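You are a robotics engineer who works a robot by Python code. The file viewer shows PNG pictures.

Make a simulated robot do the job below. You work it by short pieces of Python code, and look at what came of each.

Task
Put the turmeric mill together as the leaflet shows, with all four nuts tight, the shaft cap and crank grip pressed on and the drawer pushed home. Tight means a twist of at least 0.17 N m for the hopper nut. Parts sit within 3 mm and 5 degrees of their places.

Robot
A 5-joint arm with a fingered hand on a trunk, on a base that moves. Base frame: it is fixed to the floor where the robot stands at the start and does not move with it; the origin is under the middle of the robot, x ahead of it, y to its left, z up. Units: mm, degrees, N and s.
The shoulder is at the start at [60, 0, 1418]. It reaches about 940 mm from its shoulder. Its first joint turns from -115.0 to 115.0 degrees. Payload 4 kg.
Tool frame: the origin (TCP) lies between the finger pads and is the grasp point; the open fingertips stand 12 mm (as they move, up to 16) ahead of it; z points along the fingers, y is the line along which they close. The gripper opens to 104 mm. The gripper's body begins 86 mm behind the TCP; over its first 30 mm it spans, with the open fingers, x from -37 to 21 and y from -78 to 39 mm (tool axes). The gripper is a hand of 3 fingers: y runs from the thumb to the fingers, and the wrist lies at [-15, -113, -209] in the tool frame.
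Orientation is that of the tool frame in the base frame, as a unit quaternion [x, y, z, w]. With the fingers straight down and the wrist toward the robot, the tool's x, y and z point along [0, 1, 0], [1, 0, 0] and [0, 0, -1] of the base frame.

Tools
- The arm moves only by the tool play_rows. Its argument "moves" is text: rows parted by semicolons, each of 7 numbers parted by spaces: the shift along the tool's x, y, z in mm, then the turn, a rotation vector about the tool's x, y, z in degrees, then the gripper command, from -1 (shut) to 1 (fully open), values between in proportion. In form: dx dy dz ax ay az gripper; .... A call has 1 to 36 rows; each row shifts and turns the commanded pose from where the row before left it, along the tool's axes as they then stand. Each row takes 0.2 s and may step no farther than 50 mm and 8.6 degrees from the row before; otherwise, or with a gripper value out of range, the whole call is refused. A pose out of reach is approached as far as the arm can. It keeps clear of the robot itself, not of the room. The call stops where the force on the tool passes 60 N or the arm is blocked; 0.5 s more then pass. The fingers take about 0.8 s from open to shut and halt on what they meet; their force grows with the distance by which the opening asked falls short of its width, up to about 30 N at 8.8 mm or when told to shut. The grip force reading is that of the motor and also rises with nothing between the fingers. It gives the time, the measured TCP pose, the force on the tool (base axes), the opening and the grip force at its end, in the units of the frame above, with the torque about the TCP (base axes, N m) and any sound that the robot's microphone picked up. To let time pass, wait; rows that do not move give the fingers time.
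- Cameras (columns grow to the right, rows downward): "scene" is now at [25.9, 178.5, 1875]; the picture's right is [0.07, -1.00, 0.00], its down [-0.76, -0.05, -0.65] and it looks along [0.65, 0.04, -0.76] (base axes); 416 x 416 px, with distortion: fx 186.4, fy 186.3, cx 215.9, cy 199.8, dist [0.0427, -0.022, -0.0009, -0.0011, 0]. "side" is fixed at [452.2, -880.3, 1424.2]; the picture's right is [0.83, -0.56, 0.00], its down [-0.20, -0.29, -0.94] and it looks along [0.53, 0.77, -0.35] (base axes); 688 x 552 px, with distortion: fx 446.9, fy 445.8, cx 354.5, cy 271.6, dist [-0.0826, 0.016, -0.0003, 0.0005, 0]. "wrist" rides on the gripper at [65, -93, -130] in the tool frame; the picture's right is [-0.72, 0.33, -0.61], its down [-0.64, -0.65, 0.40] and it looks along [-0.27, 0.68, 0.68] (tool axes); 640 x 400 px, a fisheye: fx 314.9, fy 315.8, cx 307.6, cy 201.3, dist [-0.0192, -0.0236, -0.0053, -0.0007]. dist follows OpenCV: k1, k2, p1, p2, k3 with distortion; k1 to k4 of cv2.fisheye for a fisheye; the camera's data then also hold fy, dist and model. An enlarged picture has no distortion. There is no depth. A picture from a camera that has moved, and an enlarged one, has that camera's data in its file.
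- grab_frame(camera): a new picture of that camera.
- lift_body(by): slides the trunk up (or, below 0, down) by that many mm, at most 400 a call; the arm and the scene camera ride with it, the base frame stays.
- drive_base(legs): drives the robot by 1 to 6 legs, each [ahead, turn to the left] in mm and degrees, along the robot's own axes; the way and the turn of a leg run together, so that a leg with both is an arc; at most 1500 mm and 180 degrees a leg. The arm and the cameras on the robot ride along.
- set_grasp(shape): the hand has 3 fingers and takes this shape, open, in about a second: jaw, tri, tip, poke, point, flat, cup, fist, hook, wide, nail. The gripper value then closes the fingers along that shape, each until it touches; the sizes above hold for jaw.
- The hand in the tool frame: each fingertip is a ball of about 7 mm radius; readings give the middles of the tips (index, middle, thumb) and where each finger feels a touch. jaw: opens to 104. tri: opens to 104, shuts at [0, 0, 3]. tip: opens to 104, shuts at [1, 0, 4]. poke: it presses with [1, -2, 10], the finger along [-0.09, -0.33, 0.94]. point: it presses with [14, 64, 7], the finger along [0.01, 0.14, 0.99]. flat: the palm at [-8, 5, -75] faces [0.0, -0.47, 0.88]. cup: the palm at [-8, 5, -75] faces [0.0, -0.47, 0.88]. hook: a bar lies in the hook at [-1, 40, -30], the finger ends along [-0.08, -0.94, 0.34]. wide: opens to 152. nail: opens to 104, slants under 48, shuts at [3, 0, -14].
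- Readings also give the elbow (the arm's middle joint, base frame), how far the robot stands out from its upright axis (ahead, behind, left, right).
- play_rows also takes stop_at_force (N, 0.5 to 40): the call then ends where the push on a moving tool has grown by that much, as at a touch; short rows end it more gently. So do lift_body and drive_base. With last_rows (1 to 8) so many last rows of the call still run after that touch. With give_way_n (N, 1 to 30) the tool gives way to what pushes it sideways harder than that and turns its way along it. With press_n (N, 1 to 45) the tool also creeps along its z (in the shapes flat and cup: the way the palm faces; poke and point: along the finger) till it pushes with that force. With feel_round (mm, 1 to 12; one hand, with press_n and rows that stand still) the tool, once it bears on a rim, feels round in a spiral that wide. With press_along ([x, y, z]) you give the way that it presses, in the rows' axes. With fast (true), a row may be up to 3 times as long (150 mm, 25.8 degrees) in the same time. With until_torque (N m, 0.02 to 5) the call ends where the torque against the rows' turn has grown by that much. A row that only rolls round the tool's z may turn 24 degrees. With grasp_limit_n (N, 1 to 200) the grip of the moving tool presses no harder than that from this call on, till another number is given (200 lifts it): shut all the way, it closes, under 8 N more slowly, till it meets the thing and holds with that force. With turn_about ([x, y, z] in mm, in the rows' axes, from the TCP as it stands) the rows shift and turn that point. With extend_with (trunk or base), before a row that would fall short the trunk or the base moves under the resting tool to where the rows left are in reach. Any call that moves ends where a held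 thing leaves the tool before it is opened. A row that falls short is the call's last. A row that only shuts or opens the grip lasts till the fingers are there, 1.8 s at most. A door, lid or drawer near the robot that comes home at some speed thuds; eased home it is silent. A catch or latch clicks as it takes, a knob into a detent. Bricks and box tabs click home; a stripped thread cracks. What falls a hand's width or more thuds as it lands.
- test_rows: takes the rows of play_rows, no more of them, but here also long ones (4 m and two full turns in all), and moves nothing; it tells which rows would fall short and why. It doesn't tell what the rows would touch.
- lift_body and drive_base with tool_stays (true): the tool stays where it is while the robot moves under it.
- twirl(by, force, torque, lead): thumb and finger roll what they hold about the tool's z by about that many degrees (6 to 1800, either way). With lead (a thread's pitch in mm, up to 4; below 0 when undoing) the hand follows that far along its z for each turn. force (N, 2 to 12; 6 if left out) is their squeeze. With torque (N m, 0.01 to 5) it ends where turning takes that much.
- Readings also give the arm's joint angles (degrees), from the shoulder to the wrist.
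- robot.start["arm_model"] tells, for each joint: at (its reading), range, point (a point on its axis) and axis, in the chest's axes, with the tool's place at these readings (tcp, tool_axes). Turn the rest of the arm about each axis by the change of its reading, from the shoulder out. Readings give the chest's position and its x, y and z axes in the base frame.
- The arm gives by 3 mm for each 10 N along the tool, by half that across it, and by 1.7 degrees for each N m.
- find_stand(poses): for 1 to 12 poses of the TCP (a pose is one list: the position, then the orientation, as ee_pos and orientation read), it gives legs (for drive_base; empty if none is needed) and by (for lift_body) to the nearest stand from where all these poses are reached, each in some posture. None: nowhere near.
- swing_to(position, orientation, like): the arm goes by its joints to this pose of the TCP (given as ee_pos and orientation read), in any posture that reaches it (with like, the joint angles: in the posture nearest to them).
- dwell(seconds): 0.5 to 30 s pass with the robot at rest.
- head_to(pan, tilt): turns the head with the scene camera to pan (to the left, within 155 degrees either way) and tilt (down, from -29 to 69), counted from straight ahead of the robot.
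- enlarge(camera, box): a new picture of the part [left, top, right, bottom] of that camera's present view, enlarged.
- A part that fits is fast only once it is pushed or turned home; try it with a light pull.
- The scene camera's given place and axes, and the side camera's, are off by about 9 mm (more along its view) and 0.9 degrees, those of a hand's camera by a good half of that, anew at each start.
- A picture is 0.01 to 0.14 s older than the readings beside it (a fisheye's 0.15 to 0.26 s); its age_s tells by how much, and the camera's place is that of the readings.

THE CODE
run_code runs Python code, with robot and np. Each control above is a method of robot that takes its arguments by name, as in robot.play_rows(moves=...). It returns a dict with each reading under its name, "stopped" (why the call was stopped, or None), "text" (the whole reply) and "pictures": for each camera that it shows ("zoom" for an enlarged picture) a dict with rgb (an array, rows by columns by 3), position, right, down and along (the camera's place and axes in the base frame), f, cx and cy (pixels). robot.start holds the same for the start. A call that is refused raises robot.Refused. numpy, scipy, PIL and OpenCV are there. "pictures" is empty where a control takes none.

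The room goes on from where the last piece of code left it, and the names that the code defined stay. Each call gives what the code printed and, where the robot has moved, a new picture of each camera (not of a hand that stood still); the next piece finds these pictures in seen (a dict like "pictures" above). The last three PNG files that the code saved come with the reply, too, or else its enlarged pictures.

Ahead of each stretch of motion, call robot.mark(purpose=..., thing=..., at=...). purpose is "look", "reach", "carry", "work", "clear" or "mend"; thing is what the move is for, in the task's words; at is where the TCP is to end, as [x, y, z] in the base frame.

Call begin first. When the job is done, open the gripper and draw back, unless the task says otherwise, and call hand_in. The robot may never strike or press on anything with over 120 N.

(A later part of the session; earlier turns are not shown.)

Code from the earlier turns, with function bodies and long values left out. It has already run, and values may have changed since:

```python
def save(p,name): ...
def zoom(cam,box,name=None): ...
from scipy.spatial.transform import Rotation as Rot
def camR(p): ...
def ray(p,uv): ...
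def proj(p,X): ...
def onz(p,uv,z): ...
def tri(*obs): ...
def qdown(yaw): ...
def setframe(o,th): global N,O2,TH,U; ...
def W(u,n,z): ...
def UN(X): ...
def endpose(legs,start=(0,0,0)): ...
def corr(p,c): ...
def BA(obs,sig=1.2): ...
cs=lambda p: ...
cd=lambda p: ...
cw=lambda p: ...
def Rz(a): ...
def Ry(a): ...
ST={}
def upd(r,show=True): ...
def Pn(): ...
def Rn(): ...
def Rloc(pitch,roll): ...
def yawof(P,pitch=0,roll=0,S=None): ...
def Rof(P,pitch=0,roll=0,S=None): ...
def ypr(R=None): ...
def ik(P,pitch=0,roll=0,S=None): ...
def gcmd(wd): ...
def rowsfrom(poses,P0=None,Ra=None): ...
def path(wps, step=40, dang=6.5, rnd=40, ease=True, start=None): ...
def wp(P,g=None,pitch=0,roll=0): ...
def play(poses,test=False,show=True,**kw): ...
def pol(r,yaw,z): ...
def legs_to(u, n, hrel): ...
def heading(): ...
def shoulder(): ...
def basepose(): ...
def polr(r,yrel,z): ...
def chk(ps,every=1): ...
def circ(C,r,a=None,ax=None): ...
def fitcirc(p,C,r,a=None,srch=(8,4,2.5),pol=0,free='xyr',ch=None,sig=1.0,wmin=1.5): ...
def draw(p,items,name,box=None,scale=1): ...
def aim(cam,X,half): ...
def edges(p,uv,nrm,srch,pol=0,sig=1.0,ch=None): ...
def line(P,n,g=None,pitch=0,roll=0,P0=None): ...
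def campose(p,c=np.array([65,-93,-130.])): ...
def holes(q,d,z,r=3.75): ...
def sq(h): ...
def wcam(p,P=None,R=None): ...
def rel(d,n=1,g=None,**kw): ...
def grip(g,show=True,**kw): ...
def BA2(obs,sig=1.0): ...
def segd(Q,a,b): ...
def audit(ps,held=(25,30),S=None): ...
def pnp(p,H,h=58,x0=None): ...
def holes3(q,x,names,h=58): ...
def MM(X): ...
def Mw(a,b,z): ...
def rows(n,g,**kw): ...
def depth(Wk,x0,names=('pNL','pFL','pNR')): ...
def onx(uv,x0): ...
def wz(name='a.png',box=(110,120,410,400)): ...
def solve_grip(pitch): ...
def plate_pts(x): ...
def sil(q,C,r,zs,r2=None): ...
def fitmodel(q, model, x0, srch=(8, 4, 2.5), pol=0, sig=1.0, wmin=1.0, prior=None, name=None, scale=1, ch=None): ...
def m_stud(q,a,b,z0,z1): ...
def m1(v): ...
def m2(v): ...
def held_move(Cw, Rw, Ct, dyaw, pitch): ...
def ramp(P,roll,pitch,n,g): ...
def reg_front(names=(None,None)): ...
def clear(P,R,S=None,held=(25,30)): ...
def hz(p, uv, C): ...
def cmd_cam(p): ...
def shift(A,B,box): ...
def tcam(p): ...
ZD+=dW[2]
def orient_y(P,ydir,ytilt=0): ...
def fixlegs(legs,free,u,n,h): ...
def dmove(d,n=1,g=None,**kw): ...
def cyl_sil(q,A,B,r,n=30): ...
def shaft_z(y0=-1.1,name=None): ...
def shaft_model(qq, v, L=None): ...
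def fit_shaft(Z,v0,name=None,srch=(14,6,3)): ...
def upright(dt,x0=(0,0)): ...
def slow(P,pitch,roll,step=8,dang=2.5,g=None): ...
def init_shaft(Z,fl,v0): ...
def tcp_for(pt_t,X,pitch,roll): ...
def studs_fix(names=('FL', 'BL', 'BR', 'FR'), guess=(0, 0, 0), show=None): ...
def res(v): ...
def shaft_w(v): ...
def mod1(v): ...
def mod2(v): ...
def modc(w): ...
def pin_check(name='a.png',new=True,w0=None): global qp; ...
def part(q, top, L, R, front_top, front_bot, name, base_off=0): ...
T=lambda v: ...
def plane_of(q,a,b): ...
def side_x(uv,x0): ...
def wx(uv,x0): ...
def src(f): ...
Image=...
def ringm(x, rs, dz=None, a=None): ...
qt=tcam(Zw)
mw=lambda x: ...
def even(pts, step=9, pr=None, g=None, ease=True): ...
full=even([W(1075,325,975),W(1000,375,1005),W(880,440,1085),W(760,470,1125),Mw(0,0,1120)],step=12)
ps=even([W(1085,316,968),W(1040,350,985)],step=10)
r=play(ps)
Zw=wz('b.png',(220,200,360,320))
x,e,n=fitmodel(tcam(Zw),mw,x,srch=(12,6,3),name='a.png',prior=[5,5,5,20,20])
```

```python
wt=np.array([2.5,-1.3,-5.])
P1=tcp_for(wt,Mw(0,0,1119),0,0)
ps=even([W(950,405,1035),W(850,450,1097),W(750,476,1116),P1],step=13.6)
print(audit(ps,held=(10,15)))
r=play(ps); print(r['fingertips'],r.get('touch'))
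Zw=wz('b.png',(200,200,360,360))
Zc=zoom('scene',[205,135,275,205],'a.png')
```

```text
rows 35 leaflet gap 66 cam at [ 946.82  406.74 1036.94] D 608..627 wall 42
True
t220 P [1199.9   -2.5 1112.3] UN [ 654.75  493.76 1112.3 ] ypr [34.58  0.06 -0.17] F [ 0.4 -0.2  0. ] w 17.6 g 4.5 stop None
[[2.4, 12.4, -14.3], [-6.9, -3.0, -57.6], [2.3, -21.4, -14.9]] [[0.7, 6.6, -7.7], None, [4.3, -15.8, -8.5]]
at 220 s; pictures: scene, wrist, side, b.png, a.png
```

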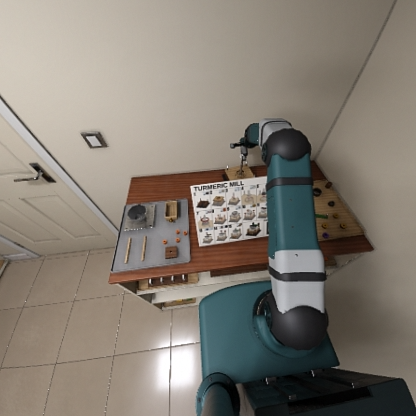

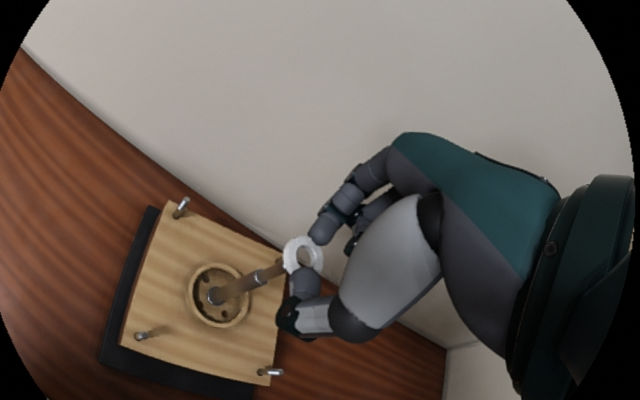

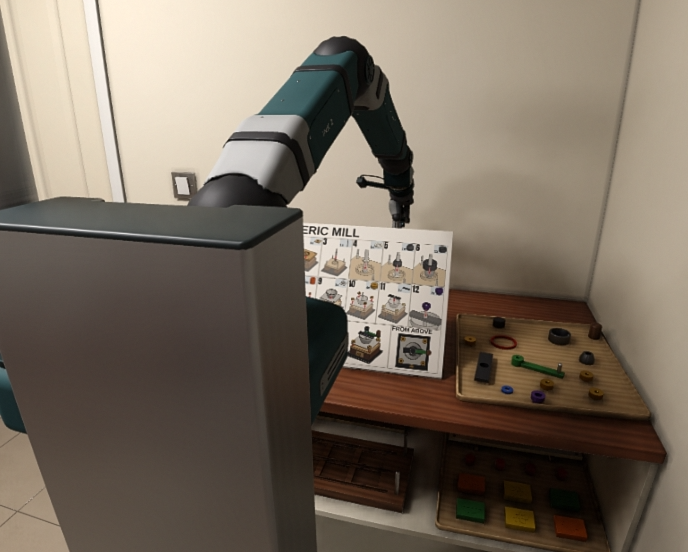

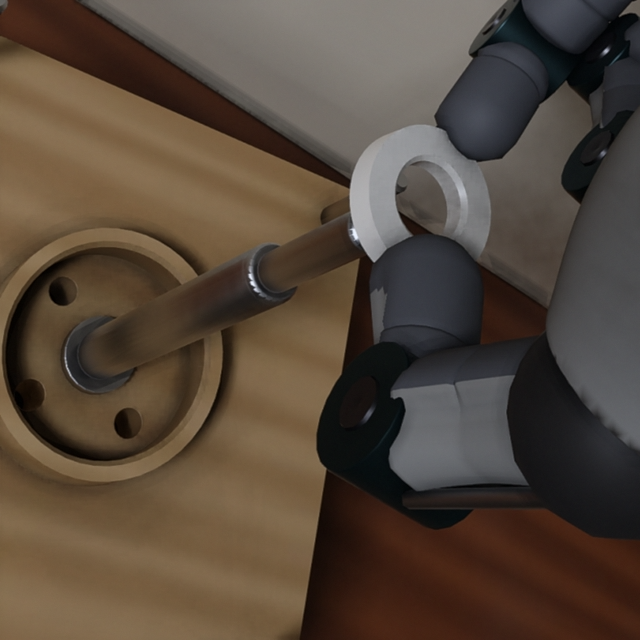

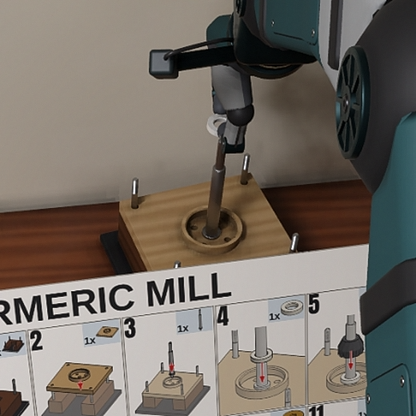

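```python
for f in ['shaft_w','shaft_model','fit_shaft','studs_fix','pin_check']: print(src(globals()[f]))
Zc=zoom('scene',[225,145,260,180],'a.png')
print(ZD, UN(Mw(0,0,ZD)))
```

```text
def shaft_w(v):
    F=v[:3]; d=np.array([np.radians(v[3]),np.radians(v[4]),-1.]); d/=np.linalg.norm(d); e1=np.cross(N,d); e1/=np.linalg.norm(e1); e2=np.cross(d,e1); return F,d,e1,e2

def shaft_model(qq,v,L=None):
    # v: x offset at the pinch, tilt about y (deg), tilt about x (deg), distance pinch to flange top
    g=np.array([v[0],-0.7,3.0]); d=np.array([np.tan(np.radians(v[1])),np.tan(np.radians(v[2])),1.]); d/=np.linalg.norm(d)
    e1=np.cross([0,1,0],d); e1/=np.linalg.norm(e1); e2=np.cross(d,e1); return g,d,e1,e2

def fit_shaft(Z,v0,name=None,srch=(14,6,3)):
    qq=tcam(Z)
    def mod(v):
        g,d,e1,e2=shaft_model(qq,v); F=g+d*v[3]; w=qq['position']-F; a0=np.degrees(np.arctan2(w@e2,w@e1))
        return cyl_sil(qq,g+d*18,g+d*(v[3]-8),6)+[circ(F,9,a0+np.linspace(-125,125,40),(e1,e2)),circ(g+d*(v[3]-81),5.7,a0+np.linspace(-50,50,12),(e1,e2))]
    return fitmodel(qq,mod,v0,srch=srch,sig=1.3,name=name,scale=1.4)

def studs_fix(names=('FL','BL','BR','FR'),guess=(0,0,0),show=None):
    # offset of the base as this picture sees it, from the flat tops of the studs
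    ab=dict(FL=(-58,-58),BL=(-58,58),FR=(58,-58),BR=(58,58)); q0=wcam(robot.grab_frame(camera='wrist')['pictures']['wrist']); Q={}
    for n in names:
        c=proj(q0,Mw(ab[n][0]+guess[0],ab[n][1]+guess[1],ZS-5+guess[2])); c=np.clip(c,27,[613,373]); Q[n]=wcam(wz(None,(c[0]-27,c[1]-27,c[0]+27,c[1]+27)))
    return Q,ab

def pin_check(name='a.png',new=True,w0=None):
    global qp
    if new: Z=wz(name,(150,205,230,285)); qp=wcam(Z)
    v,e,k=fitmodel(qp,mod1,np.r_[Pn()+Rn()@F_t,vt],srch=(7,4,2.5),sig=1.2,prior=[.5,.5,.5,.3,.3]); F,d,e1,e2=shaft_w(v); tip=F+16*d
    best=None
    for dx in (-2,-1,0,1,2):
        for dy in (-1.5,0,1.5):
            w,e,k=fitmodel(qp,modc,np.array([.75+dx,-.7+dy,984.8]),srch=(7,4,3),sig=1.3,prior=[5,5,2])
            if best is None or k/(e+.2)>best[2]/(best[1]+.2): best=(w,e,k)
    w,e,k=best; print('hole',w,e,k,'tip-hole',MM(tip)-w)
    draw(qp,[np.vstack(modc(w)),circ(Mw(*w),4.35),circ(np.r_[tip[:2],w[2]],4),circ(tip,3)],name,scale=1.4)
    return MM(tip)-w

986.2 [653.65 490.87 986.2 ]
at 220 s; pictures: a.png
```

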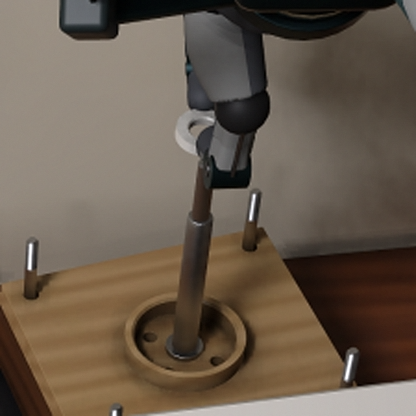

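```python
def shaft_lines(q,B,T,z12=(1000,1062),z8=(1076,1094),circs=True):
    d=(T-B)/np.linalg.norm(T-B); at=lambda z:B+d*(z-B[2])/d[2]
    e1=np.cross(N,d); e1/=np.linalg.norm(e1); e2=np.cross(d,e1); w=q['position']-B; a0=np.degrees(np.arctan2(w@e2,w@e1))
    L=[]
    if z12: L+=cyl_sil(q,at(z12[0]),at(z12[1]),6,24)
    if z8: L+=cyl_sil(q,at(z8[0]),at(z8[1]),4,12)
    return L,(at,e1,e2,a0)
qw=wcam(Zw); qc=cs(Zc)
def m_w(v):
    B=np.r_[v[:2],989]; T=np.r_[v[2:4],1101.5]; L,(at,e1,e2,a0)=shaft_lines(qw,B,T,z8=(1078,1094))
    return L+[circ(B,9,a0+np.linspace(-110,110,30),(e1,e2))]
C0=Mw(0,0,0)[:2]
v,e,n=fitmodel(qw,m_w,np.r_[C0,C0+U[:2]*3],srch=(14,8,4),sig=1.2,name='b.png',scale=1.4); print(UN(np.r_[v[:2],989]),UN(np.r_[v[2:4],1101.5]),e,n)
x,e,n=fitmodel(tcam(Zw),mw,x,srch=(8,5,3),prior=[5,5,5,20,20]); print(x,e,n)
Wc=Pn()+Rn()@x[:3]; print('washer top',UN(Wc))
Zc2=zoom('scene',[234,150,252,168],'a.png'); qc=cs(Zc)
print(proj(qc,Wc),proj(qc,np.r_[v[2:4],1101.5]),proj(qc,np.r_[v[:2],989]))
```

```text
[652.32 492.43 989.  ] [ 670.34  511.9  1101.5 ] 0.64 71
[ 2.13 -1.15 -5.89 -5.73 -0.15] 0.16 114
washer top [ 652.5   492.85 1118.19]
[206.03 129.11] [232.74 127.79] [179.56 342.55]
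at 220 s; pictures: b.png, a.png
```

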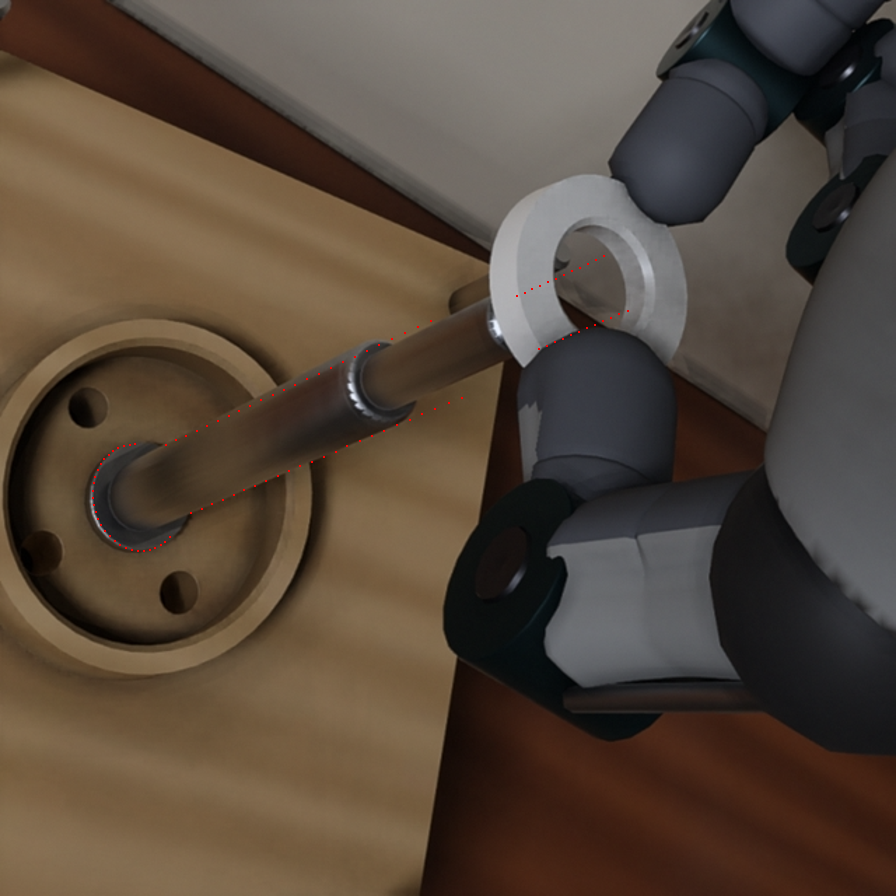

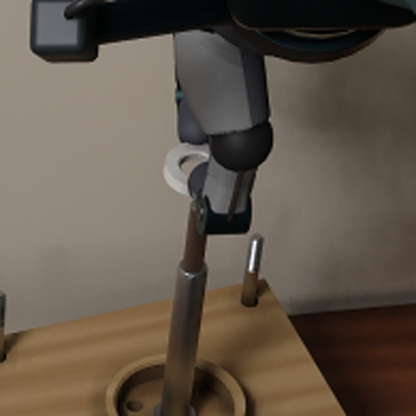

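```python
def m_w(v):
    B=np.r_[v[:2],989]; T=np.r_[v[2:4],1101.5]; L,(at,e1,e2,a0)=shaft_lines(qw,B,T,z8=(1078,1094))
    return L+[circ(B,9,a0+np.linspace(-110,110,30),(e1,e2)),circ(at(1068),6,a0+np.linspace(-60,60,24),(e1,e2))]
Ps=onz(qw,np.array([275,273.5]),1069); Pt=onz(qw,np.array([369,230.]),1101.5); print(UN(Ps),UN(Pt))
v,e,n=fitmodel(qw,m_w,np.r_[v[:2],Pt[:2]],srch=(5,3,2),sig=1.2,name='b.png',scale=1.4); print(UN(np.r_[v[:2],989]),UN(np.r_[v[2:4],1101.5]),e,n)
B=np.r_[v[:2],989]; T=np.r_[v[2:4],1101.5]
qc=cs(Zc)
L,(at,e1,e2,a0)=shaft_lines(qc,B,T,z8=(1070,1101.5))
Wl=[Pn()+l@Rn().T for l in ringm(x,[12.45,6.6])]
draw(qc,[np.vstack(L),circ(B,9),circ(Mw(0,0,996),29),np.vstack(Wl),circ(at(1068),6)],'a.png',scale=2.2)
```

```text
[ 653.15  493.11 1069.  ] [ 652.48  492.32 1101.5 ]
[652.62 492.66 989.  ] [ 652.71  493.22 1101.5 ] 0.21 103
at 220 s; pictures: b.png, a.png
```

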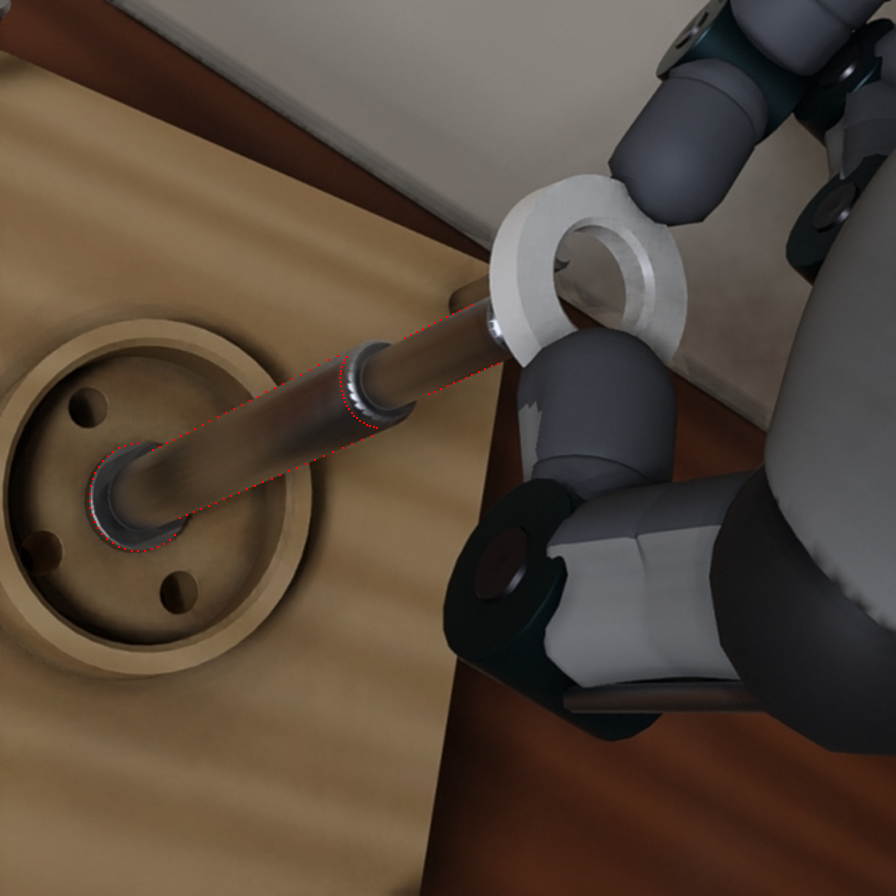

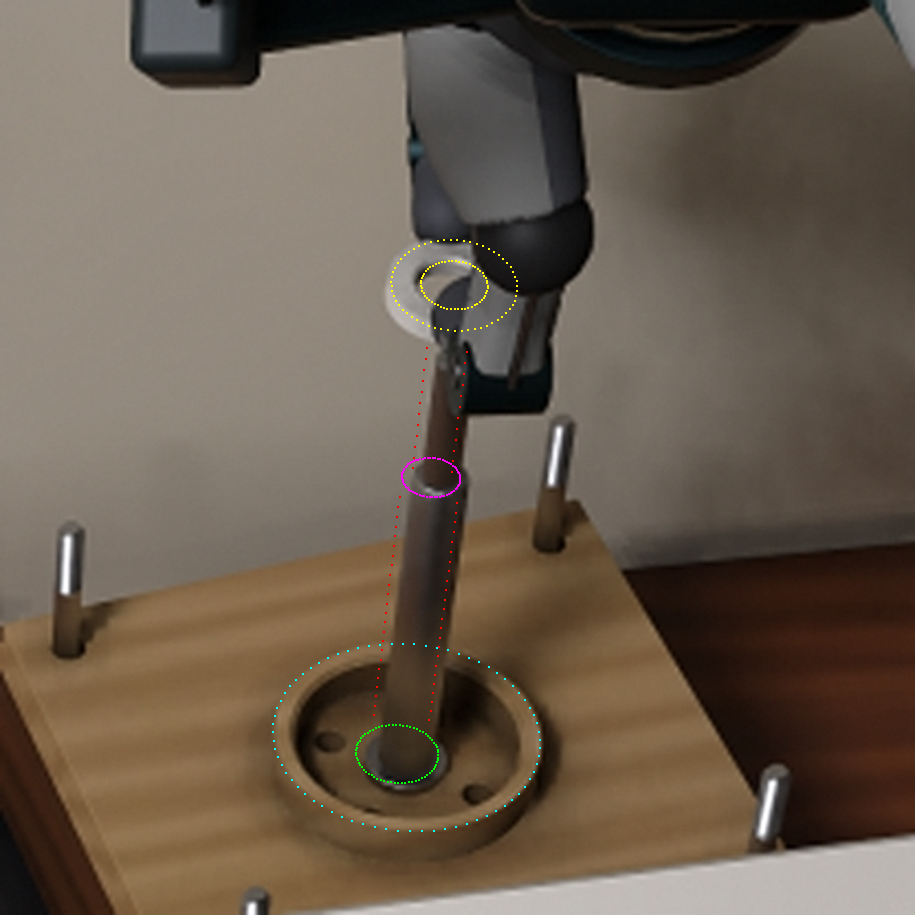

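```python
P1=Pn()+U*1.3+N*1.6+[0,0,-11]
robot.mark(purpose='carry',thing='white washer',at=[float(v) for v in P1+[0,0,-15]])
r=play(line(P1,5)+line(P1,3,P0=P1)); print(r['fingertips'],r.get('touch'))
Zw=wz('b.png',(245,205,345,305))
Zc=zoom('scene',[225,145,260,180],'a.png')
```

```text
t222 P [1200.6   -3.4 1102.6] UN [ 655.89  493.7  1102.6 ] ypr [34.72  0.    0.  ] F [ 0.1 -0.1  0.3] w 17.6 g 4.8 stop None
[[2.4, 12.4, -14.3], [-6.9, -3.0, -57.6], [2.3, -21.4, -14.9]] [[0.5, 7.5, -7.1], None, [4.5, -16.4, -8.4]]
at 222 s; pictures: scene, wrist, side, b.png, a.png
```

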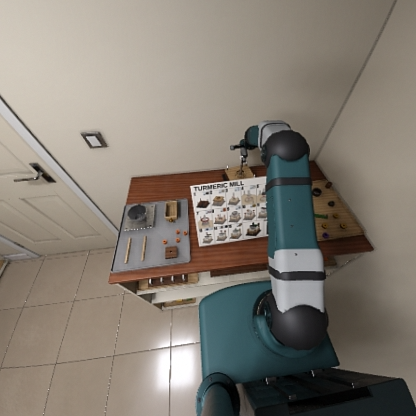

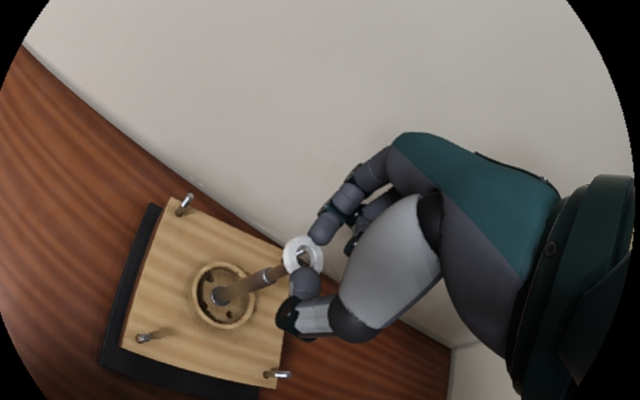

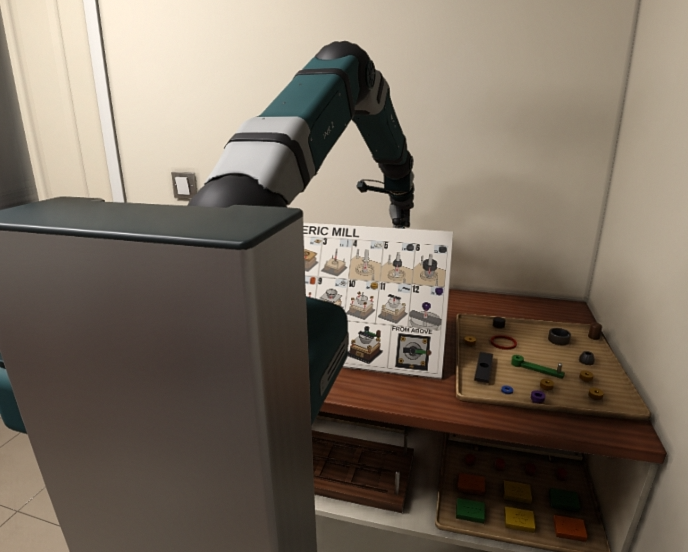

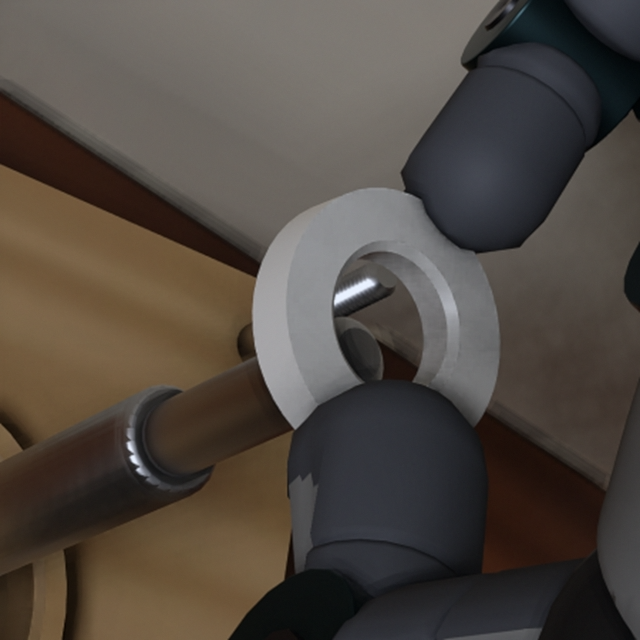

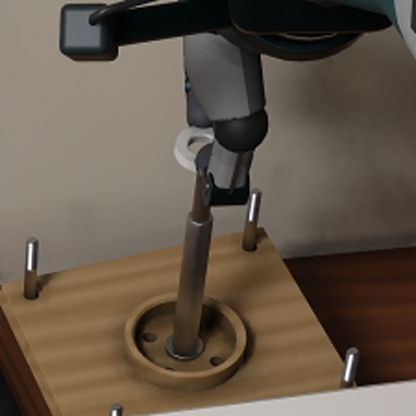

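```python
qw=wcam(Zw)
x,e,n=fitmodel(tcam(Zw),mw,x,srch=(10,5,3),prior=[5,5,5,20,20]); print(x,e,n)
Wc=Pn()+Rn()@x[:3]; print('washer top',UN(Wc))
def m_w2(v):
    T=np.r_[v[0:2],1101.5]; L,(at,e1,e2,a0)=shaft_lines(qw,B,T,z12=(1040,1062),z8=(1076,1088))
    return L+[circ(at(1068+v[2]),6,a0+np.linspace(-60,60,24),(e1,e2)),circ(at(1101.5+v[2]),3.5,a0+180+np.linspace(-50,50,14),(e1,e2))]
v,e,n=fitmodel(qw,m_w2,np.r_[T[:2],0],srch=(12,6,3),sig=1.2,name='b.png',scale=1.4,prior=[3,3,.5]); print(UN(np.r_[v[:2],1101.5]),v[2],e,n)
```

```text
[ 2.29 -1.53 -6.41 -5.67  0.32] 0.34 110
washer top [ 653.44  492.43 1109.01]
[ 653.07  494.89 1101.5 ] 0.037512228856314715 0.7 19
at 222 s; pictures: b.png
```

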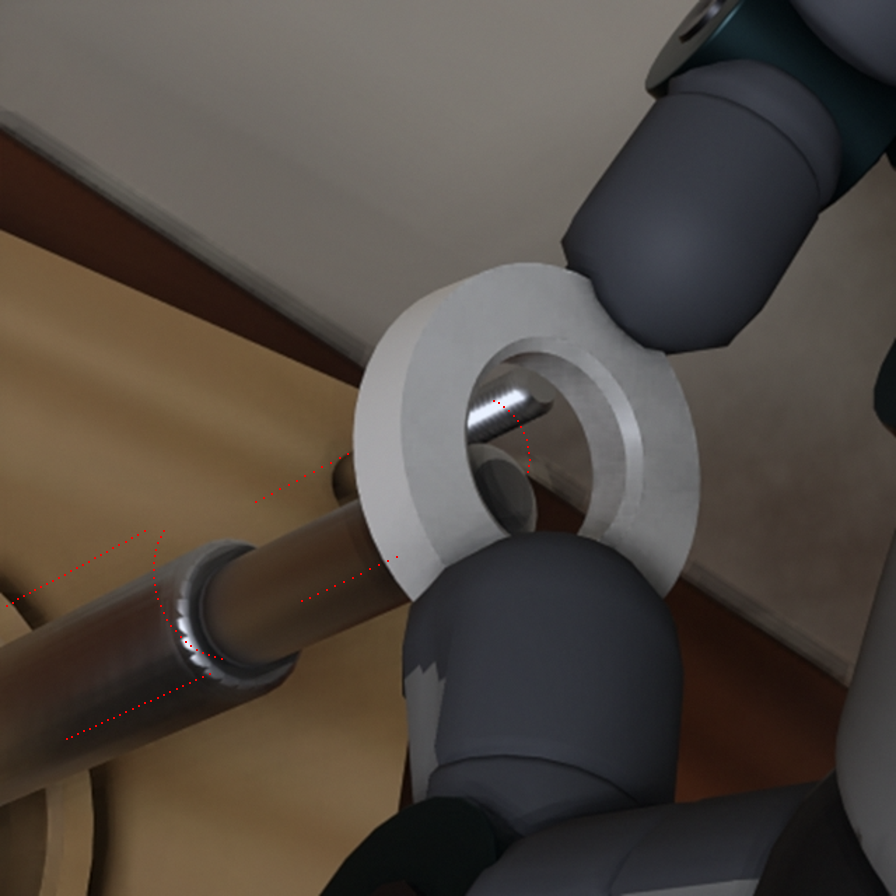

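```python
Ps=onz(qw,np.array([172,440.]),1069); Pt=onz(qw,np.array([349,356.]),1101.5); print(UN(Ps),UN(Pt))
def m_w3(v):
    T=np.r_[v[0:2],1101.5]; Bv=np.r_[v[0:2]+v[3:5],989]; L,(at,e1,e2,a0)=shaft_lines(qw,Bv,T,z12=(1040,1062),z8=(1076,1088))
    return L+[circ(at(1068+v[2]),6,a0+np.linspace(-60,60,24),(e1,e2)),circ(at(1101.5+v[2]),3.6,a0+180+np.linspace(-50,50,14),(e1,e2))]
v,e,n=fitmodel(qw,m_w3,np.r_[Pt[:2],0,0,0],srch=(10,6,3),sig=1.2,name='b.png',scale=1.4,prior=[3,3,.5,1,1]); print(UN(np.r_[v[:2],1101.5]),v[2:],e,n)
```

```text
[ 655.07  491.95 1069.  ] [ 654.28  491.46 1101.5 ]
[ 654.63  491.62 1101.5 ] [ 0.08 -0.28 -0.27] 0.12 88
at 222 s; pictures: b.png
```

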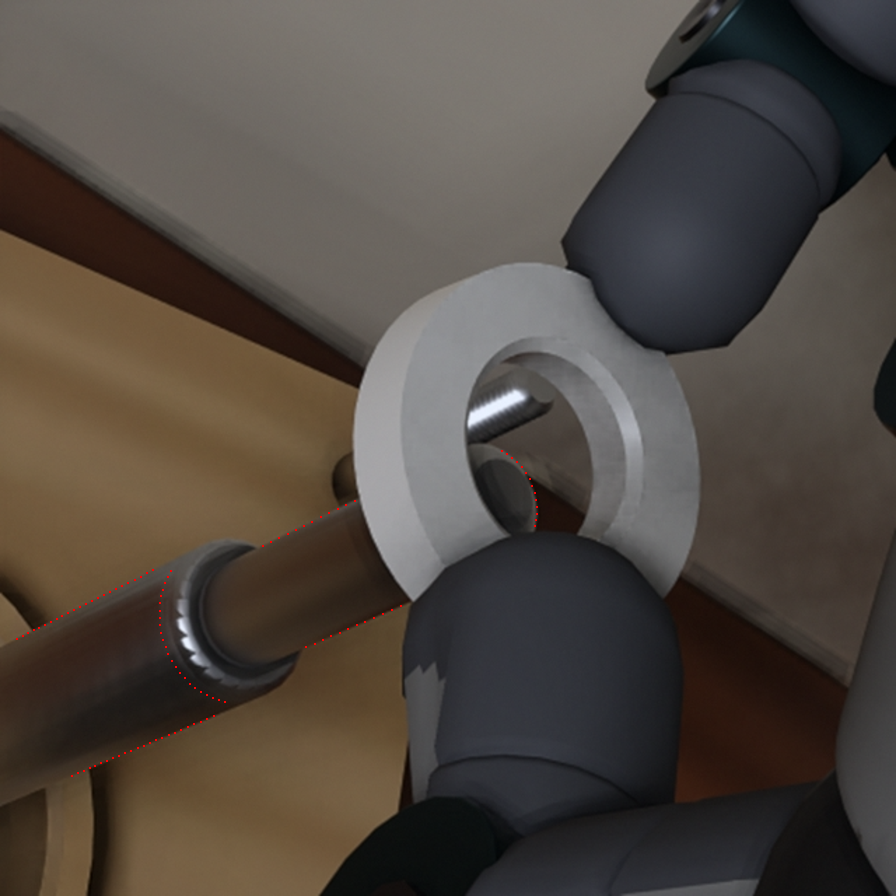

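```python
r=dmove(U*1.2-N*.6+[0,0,-3],2)
r=dmove([0,0,-19],6)
Zw=wz('b.png',(245,205,345,305))
Zc=zoom('scene',[225,145,260,180],'a.png')
```

```text
t222 P [1201.1   -5.1 1099.2] UN [ 657.5   492.96 1099.2 ] ypr [34.58  0.06 -0.17] F [-0.7  0.3  0.1] w 17.6 g 4.9 stop None
tips [[2.4, 12.4, -14.3], [-6.9, -3.0, -57.6], [2.3, -21.4, -14.9]] touch [[1.0, 7.5, -7.8], None, [3.7, -16.1, -7.8]]
t224 P [1200.7   -4.1 1080.2] UN [ 656.48  493.31 1080.2 ] ypr [34.58  0.06 -0.17] F [-0.6 -0.3 -0.3] w 17.6 g 5.3 stop None
tips [[2.4, 12.4, -14.3], [-6.9, -3.0, -57.6], [2.3, -21.4, -14.9]] touch [[1.2, 6.5, -7.8], None, [3.3, -15.9, -8.4]]
at 224 s; pictures: scene, wrist, side, b.png, a.png
```

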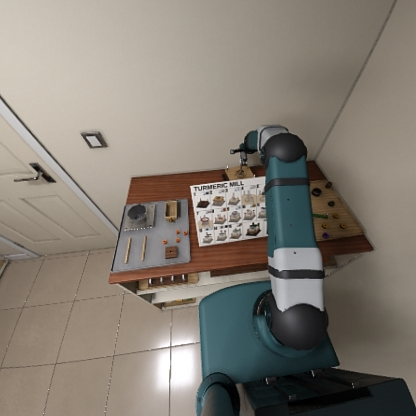

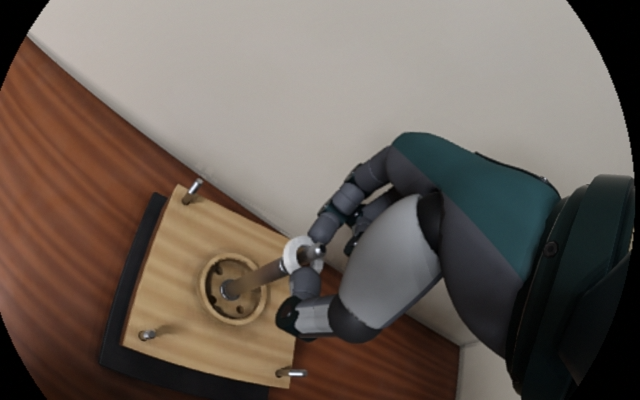

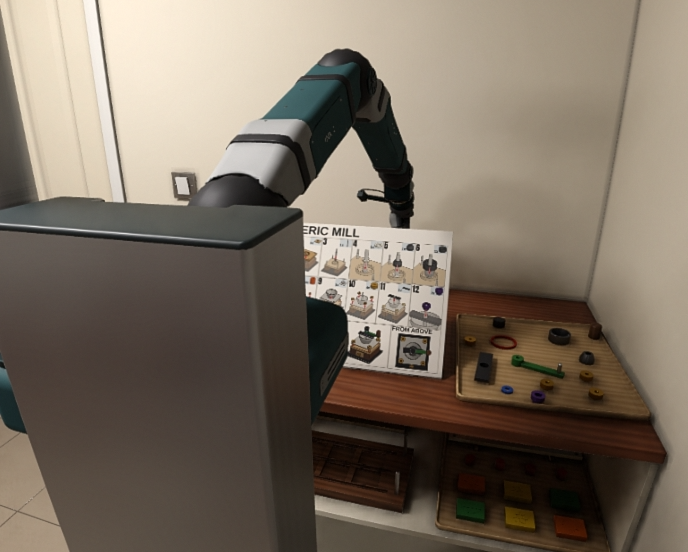

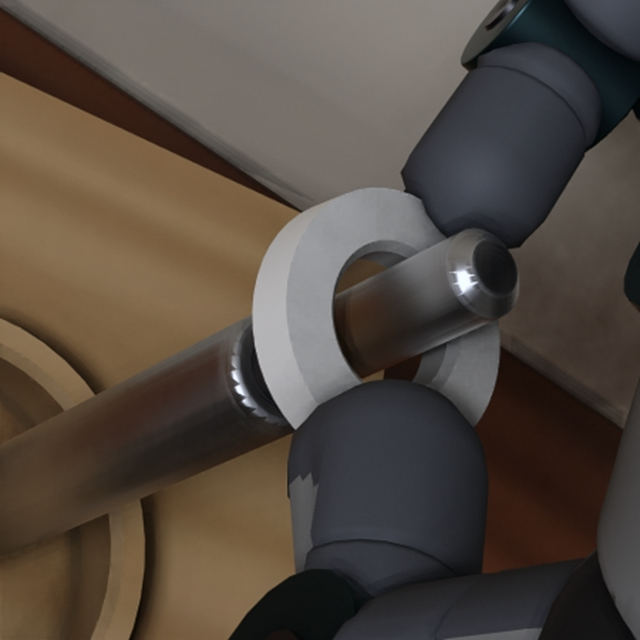

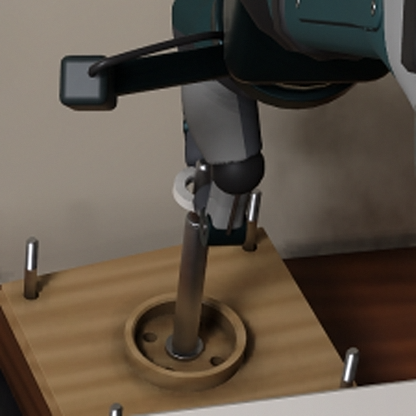

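```python
robot.mark(purpose='clear',thing='white washer',at=[float(v) for v in Pn()])
r=grip(gcmd(40)); print(r.get('heard'))
Zw=wz('b.png',(190,205,350,345))
Zc=zoom('scene',[225,145,260,180],'a.png')
```

```text
t226 P [1200.9   -4.2 1080.2] UN [ 656.69  493.4  1080.2 ] ypr [34.58  0.06 -0.17] F [ 0.2 -0.1  0.4] w 40.7 g 0.0 stop None
tips [[0.7, 28.3, -12.6], [-9.6, -4.5, -47.3], [1.0, -28.3, -15.0]] touch None
None
at 226 s; pictures: scene, wrist, side, b.png, a.png
```

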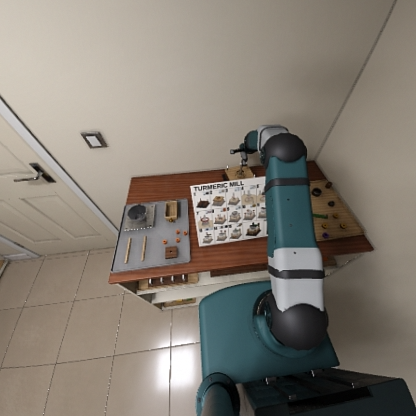

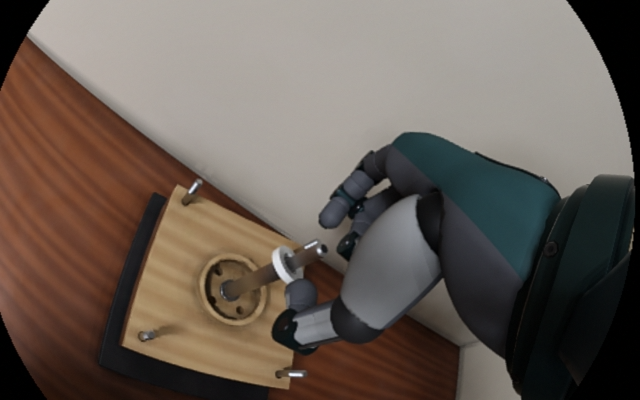

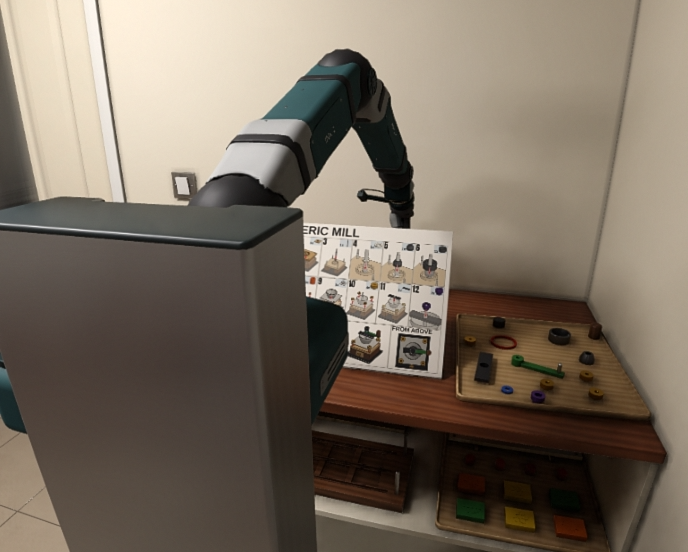

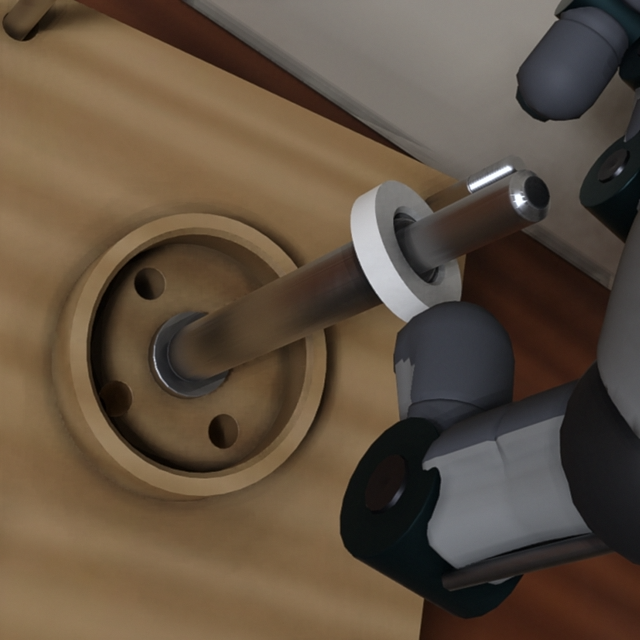

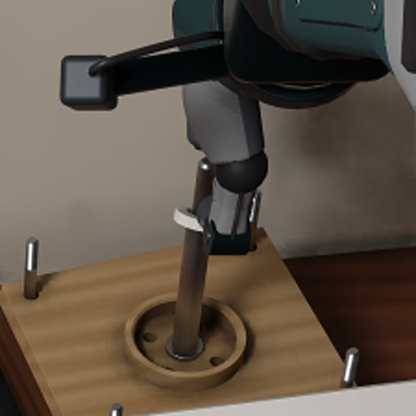

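```python
Zw=wz('b.png',(255,225,325,295)); qt=tcam(Zw)
mw2=lambda x:ringm(x,[12.45,12.45,12.45],[0,0,4.5],[(-75,70),(175,215),(-70,40)])
best=None
for tx in (10,18,25):
    for ty in (5,12,20):
        o=fitmodel(qt,mw2,[2,-1,8,tx,ty],srch=(25,12,6,3),prior=[2,2,3,20,20])
        if best is None or o[2]/(o[1]+.2)>best[2]/(best[1]+.2): best=o
print(best); xx=best[0]
draw(qt,[np.vstack(mw2(xx))],'a.png',scale=1.2)
R_=Rot.from_rotvec(np.radians([xx[3],xx[4],0])).as_matrix(); print('normal',R_[:,2])
print('shaft in tool',Rn().T@(np.r_[W(654.6,491.6,1101.5)]-Pn()))
```

```text
(array([-0.21,  2.59, 13.53, 23.05, 11.42]), 0.15, 68)
normal [ 0.19 -0.39  0.9 ]
shaft in tool [  1.84  -2.   -21.31]
at 226 s; pictures: b.png, a.png
```

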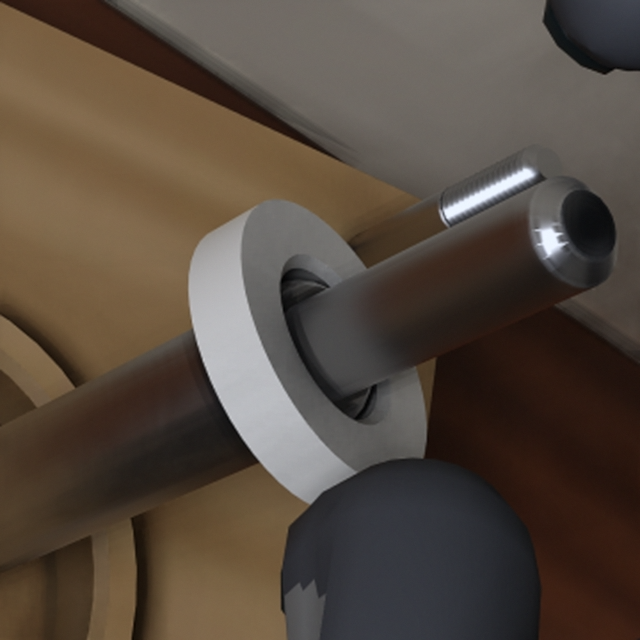

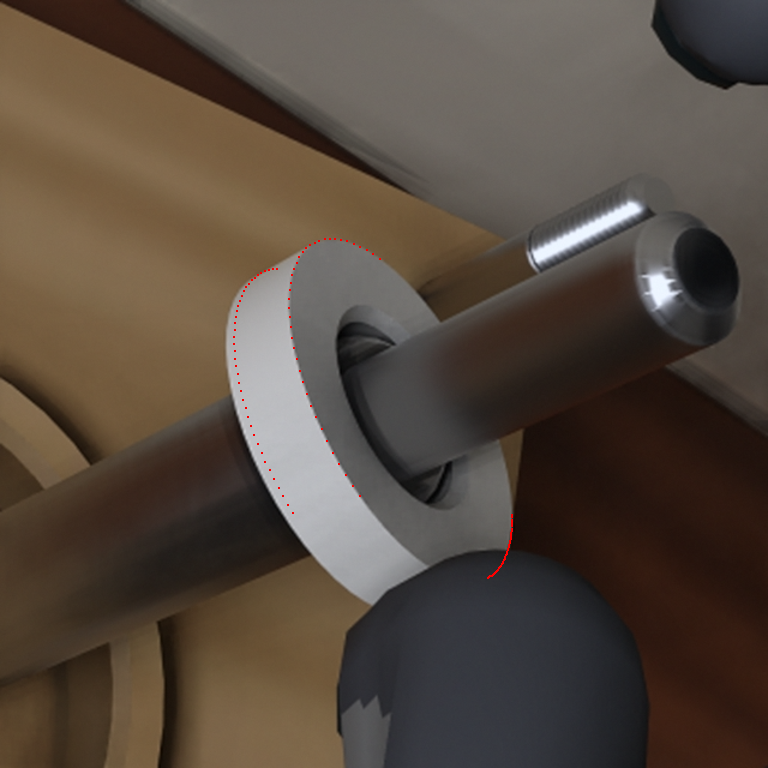

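```python
d1=Rn()@np.array([0.5,13.0,6]); d2=np.array([0,0,-14.])
robot.mark(purpose='mend',thing='white washer',at=[float(v) for v in Pn()+d1+d2])
P0=Pn(); ps=line(P0+d1,3)+line(P0+d1+d2,5,P0=P0+d1)
r=play(ps,stop_at_force=2); print(r['fingertips'],r.get('touch'),r.get('heard'))
Zw=wz('b.png',(190,205,350,345))
Zc=zoom('scene',[225,145,260,180],'a.png')
```

```text
t228 P [1211.2    2.9 1060.4] UN [ 658.1   505.83 1060.4 ] ypr [34.72  0.    0.  ] F [ 0.8  0.1 -0.5] w 40.7 g 0.1 stop None
[[0.7, 28.3, -12.6], [-9.6, -4.5, -47.3], [1.0, -28.3, -15.0]] None None
at 228 s; pictures: scene, wrist, side, b.png, a.png
```

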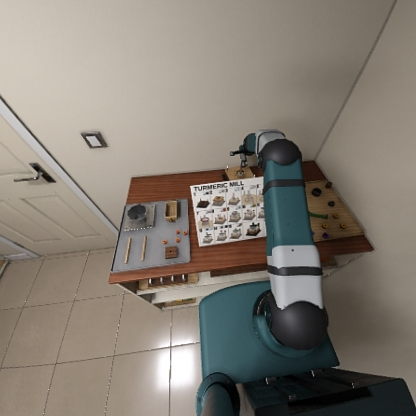

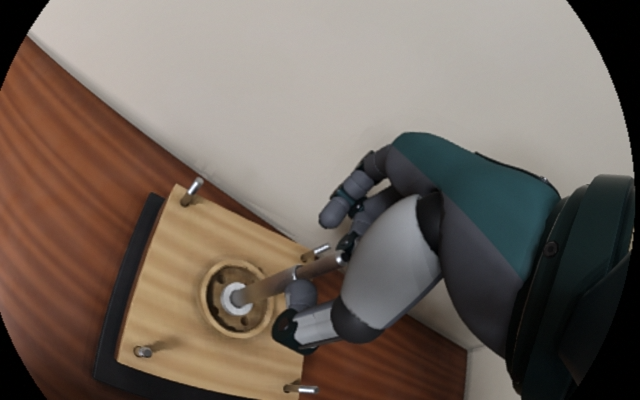

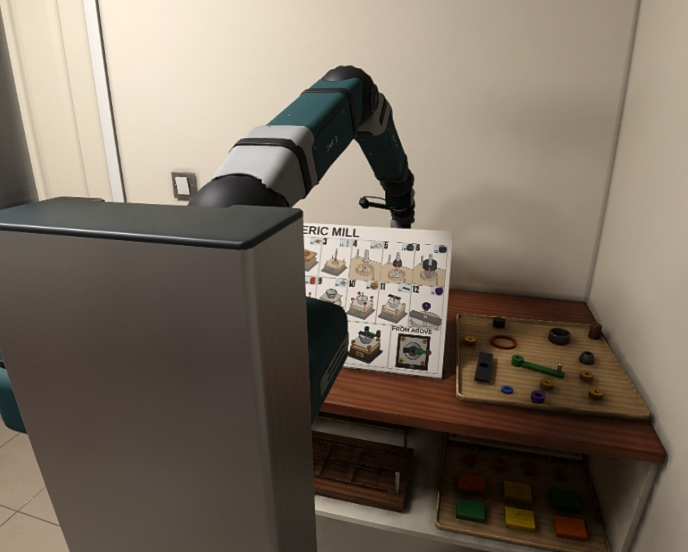

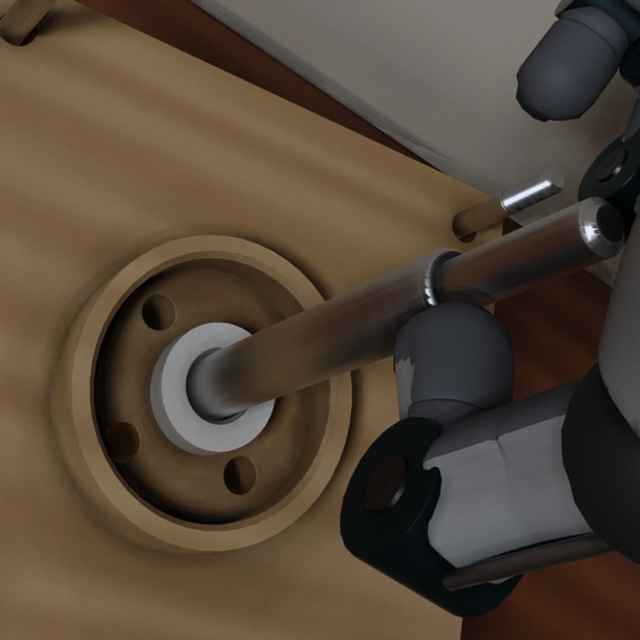

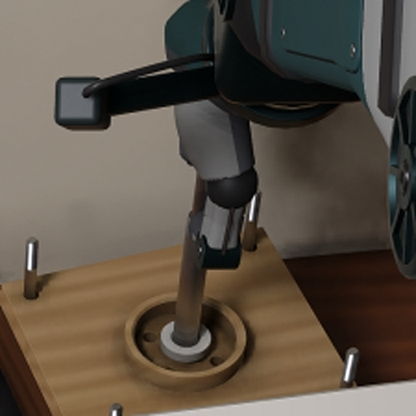

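```python
Zs=zoom('side',[562,335,612,375],'a.png'); print(Zs['rgb'].shape,Zs['f'])
im=Image.fromarray(Zs['rgb']); g_=np.asarray(im).astype(float); g_=255*(g_/255)**.55; Image.fromarray(g_.astype(np.uint8)).save('a.png')
Zl=zoom('side',[378,240,450,292],'b.png')
```

```text
(548, 688, 3) 5683.8
at 228 s; pictures: a.png, b.png
```

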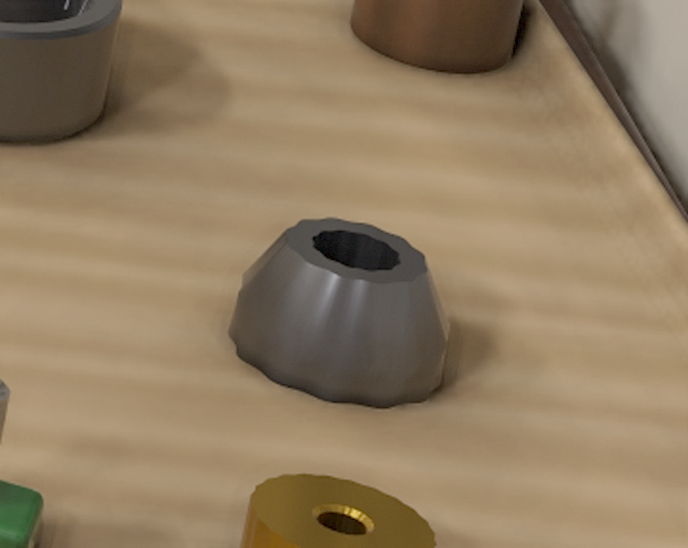

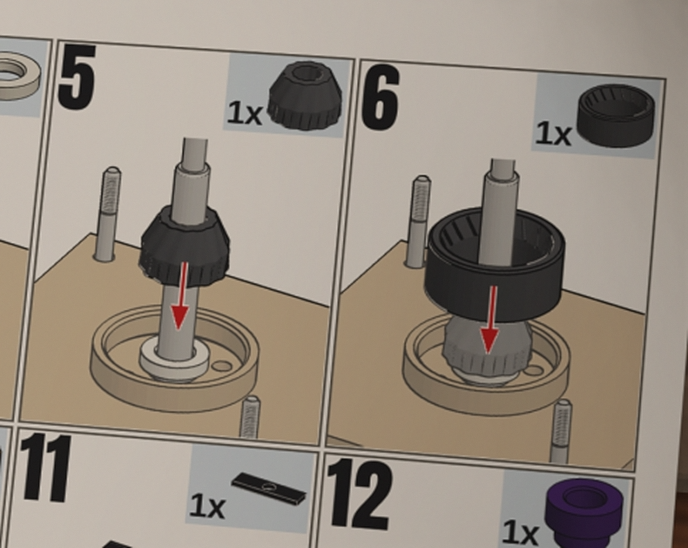

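```python
CONE=W(1106,258,922.5)
P1=tcp_for(np.array([1.5,-0.7,-7.]),CONE+[0,0,32],0,0); print(UN(P1))
robot.mark(purpose='reach',thing='cone burr',at=[float(v) for v in P1-[0,0,32]])
P0=Pn(); Pa=P0+Rn()@np.array([-1,-4,0.])+[0,0,52]
ps=line(Pa,3)
def even2(P0,pts,step,pr=None,g=None,pr0=(0,0),g0=None):
    from scipy.interpolate import PchipInterpolator as PI
    pts=[np.array(P0,float)]+[np.array(p,float) for p in pts]; pr=[pr0]+(list(pr) if pr is not None else [(0,0)]*(len(pts)-1))
    A=np.array([np.r_[p,q] for p,q in zip(pts,pr)]); s=np.r_[0,np.cumsum(np.linalg.norm(np.diff(A[:,:3],axis=0),axis=1)+1e-3)]
    f=PI(s,A); t=np.linspace(0,s[-1],2000); B=f(t); L=np.r_[0,np.cumsum(np.sqrt((np.diff(B[:,:3],axis=0)**2).sum(1)+(np.diff(B[:,3:],axis=0)**2).sum(1)*16))]
    n=max(1,int(np.ceil(L[-1]/step))); w=np.ones(n+2); w[0]=w[-1]=.35; w[1]=min(w[1],.75); w[-2]=min(w[-2],.75)
    k=np.cumsum(w)/w.sum()*L[-1]; C=f(np.interp(k,L,t)); g=ST['g'] if g is None else g
    return [(c[:3],Rof(c[:3],c[3],c[4]),float(g)) for c in C]
ps+=even2(Pa,[W(750,478,1120),W(860,445,1095),W(980,385,1030),W(1085,285,985),P1],32,g=gcmd(43))
print(audit(ps,held=(0,5)))
r=play(ps); print(r['fingertips'])
Zs=zoom('side',[545,300,635,385],'a.png')
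Zw=wz('b.png',(220,200,360,320))
```

```text
[1107.52  257.35  947.5 ]
rows 23 leaflet gap 67 cam at [ 944.25  409.24 1050.87] D 608..622 wall 29
True
t233 P [1312.  -497.8  947.5] UN [1101.87  252.97  947.5 ] ypr [-6.97 -0.34  0.51] F [1.1 0.  0.1] w 42.1 g 0.0 stop None
[[1.4, 29.2, -13.8], [-9.6, -4.5, -47.3], [0.8, -29.9, -13.8]]
at 233 s; pictures: scene, wrist, side, a.png, b.png
```

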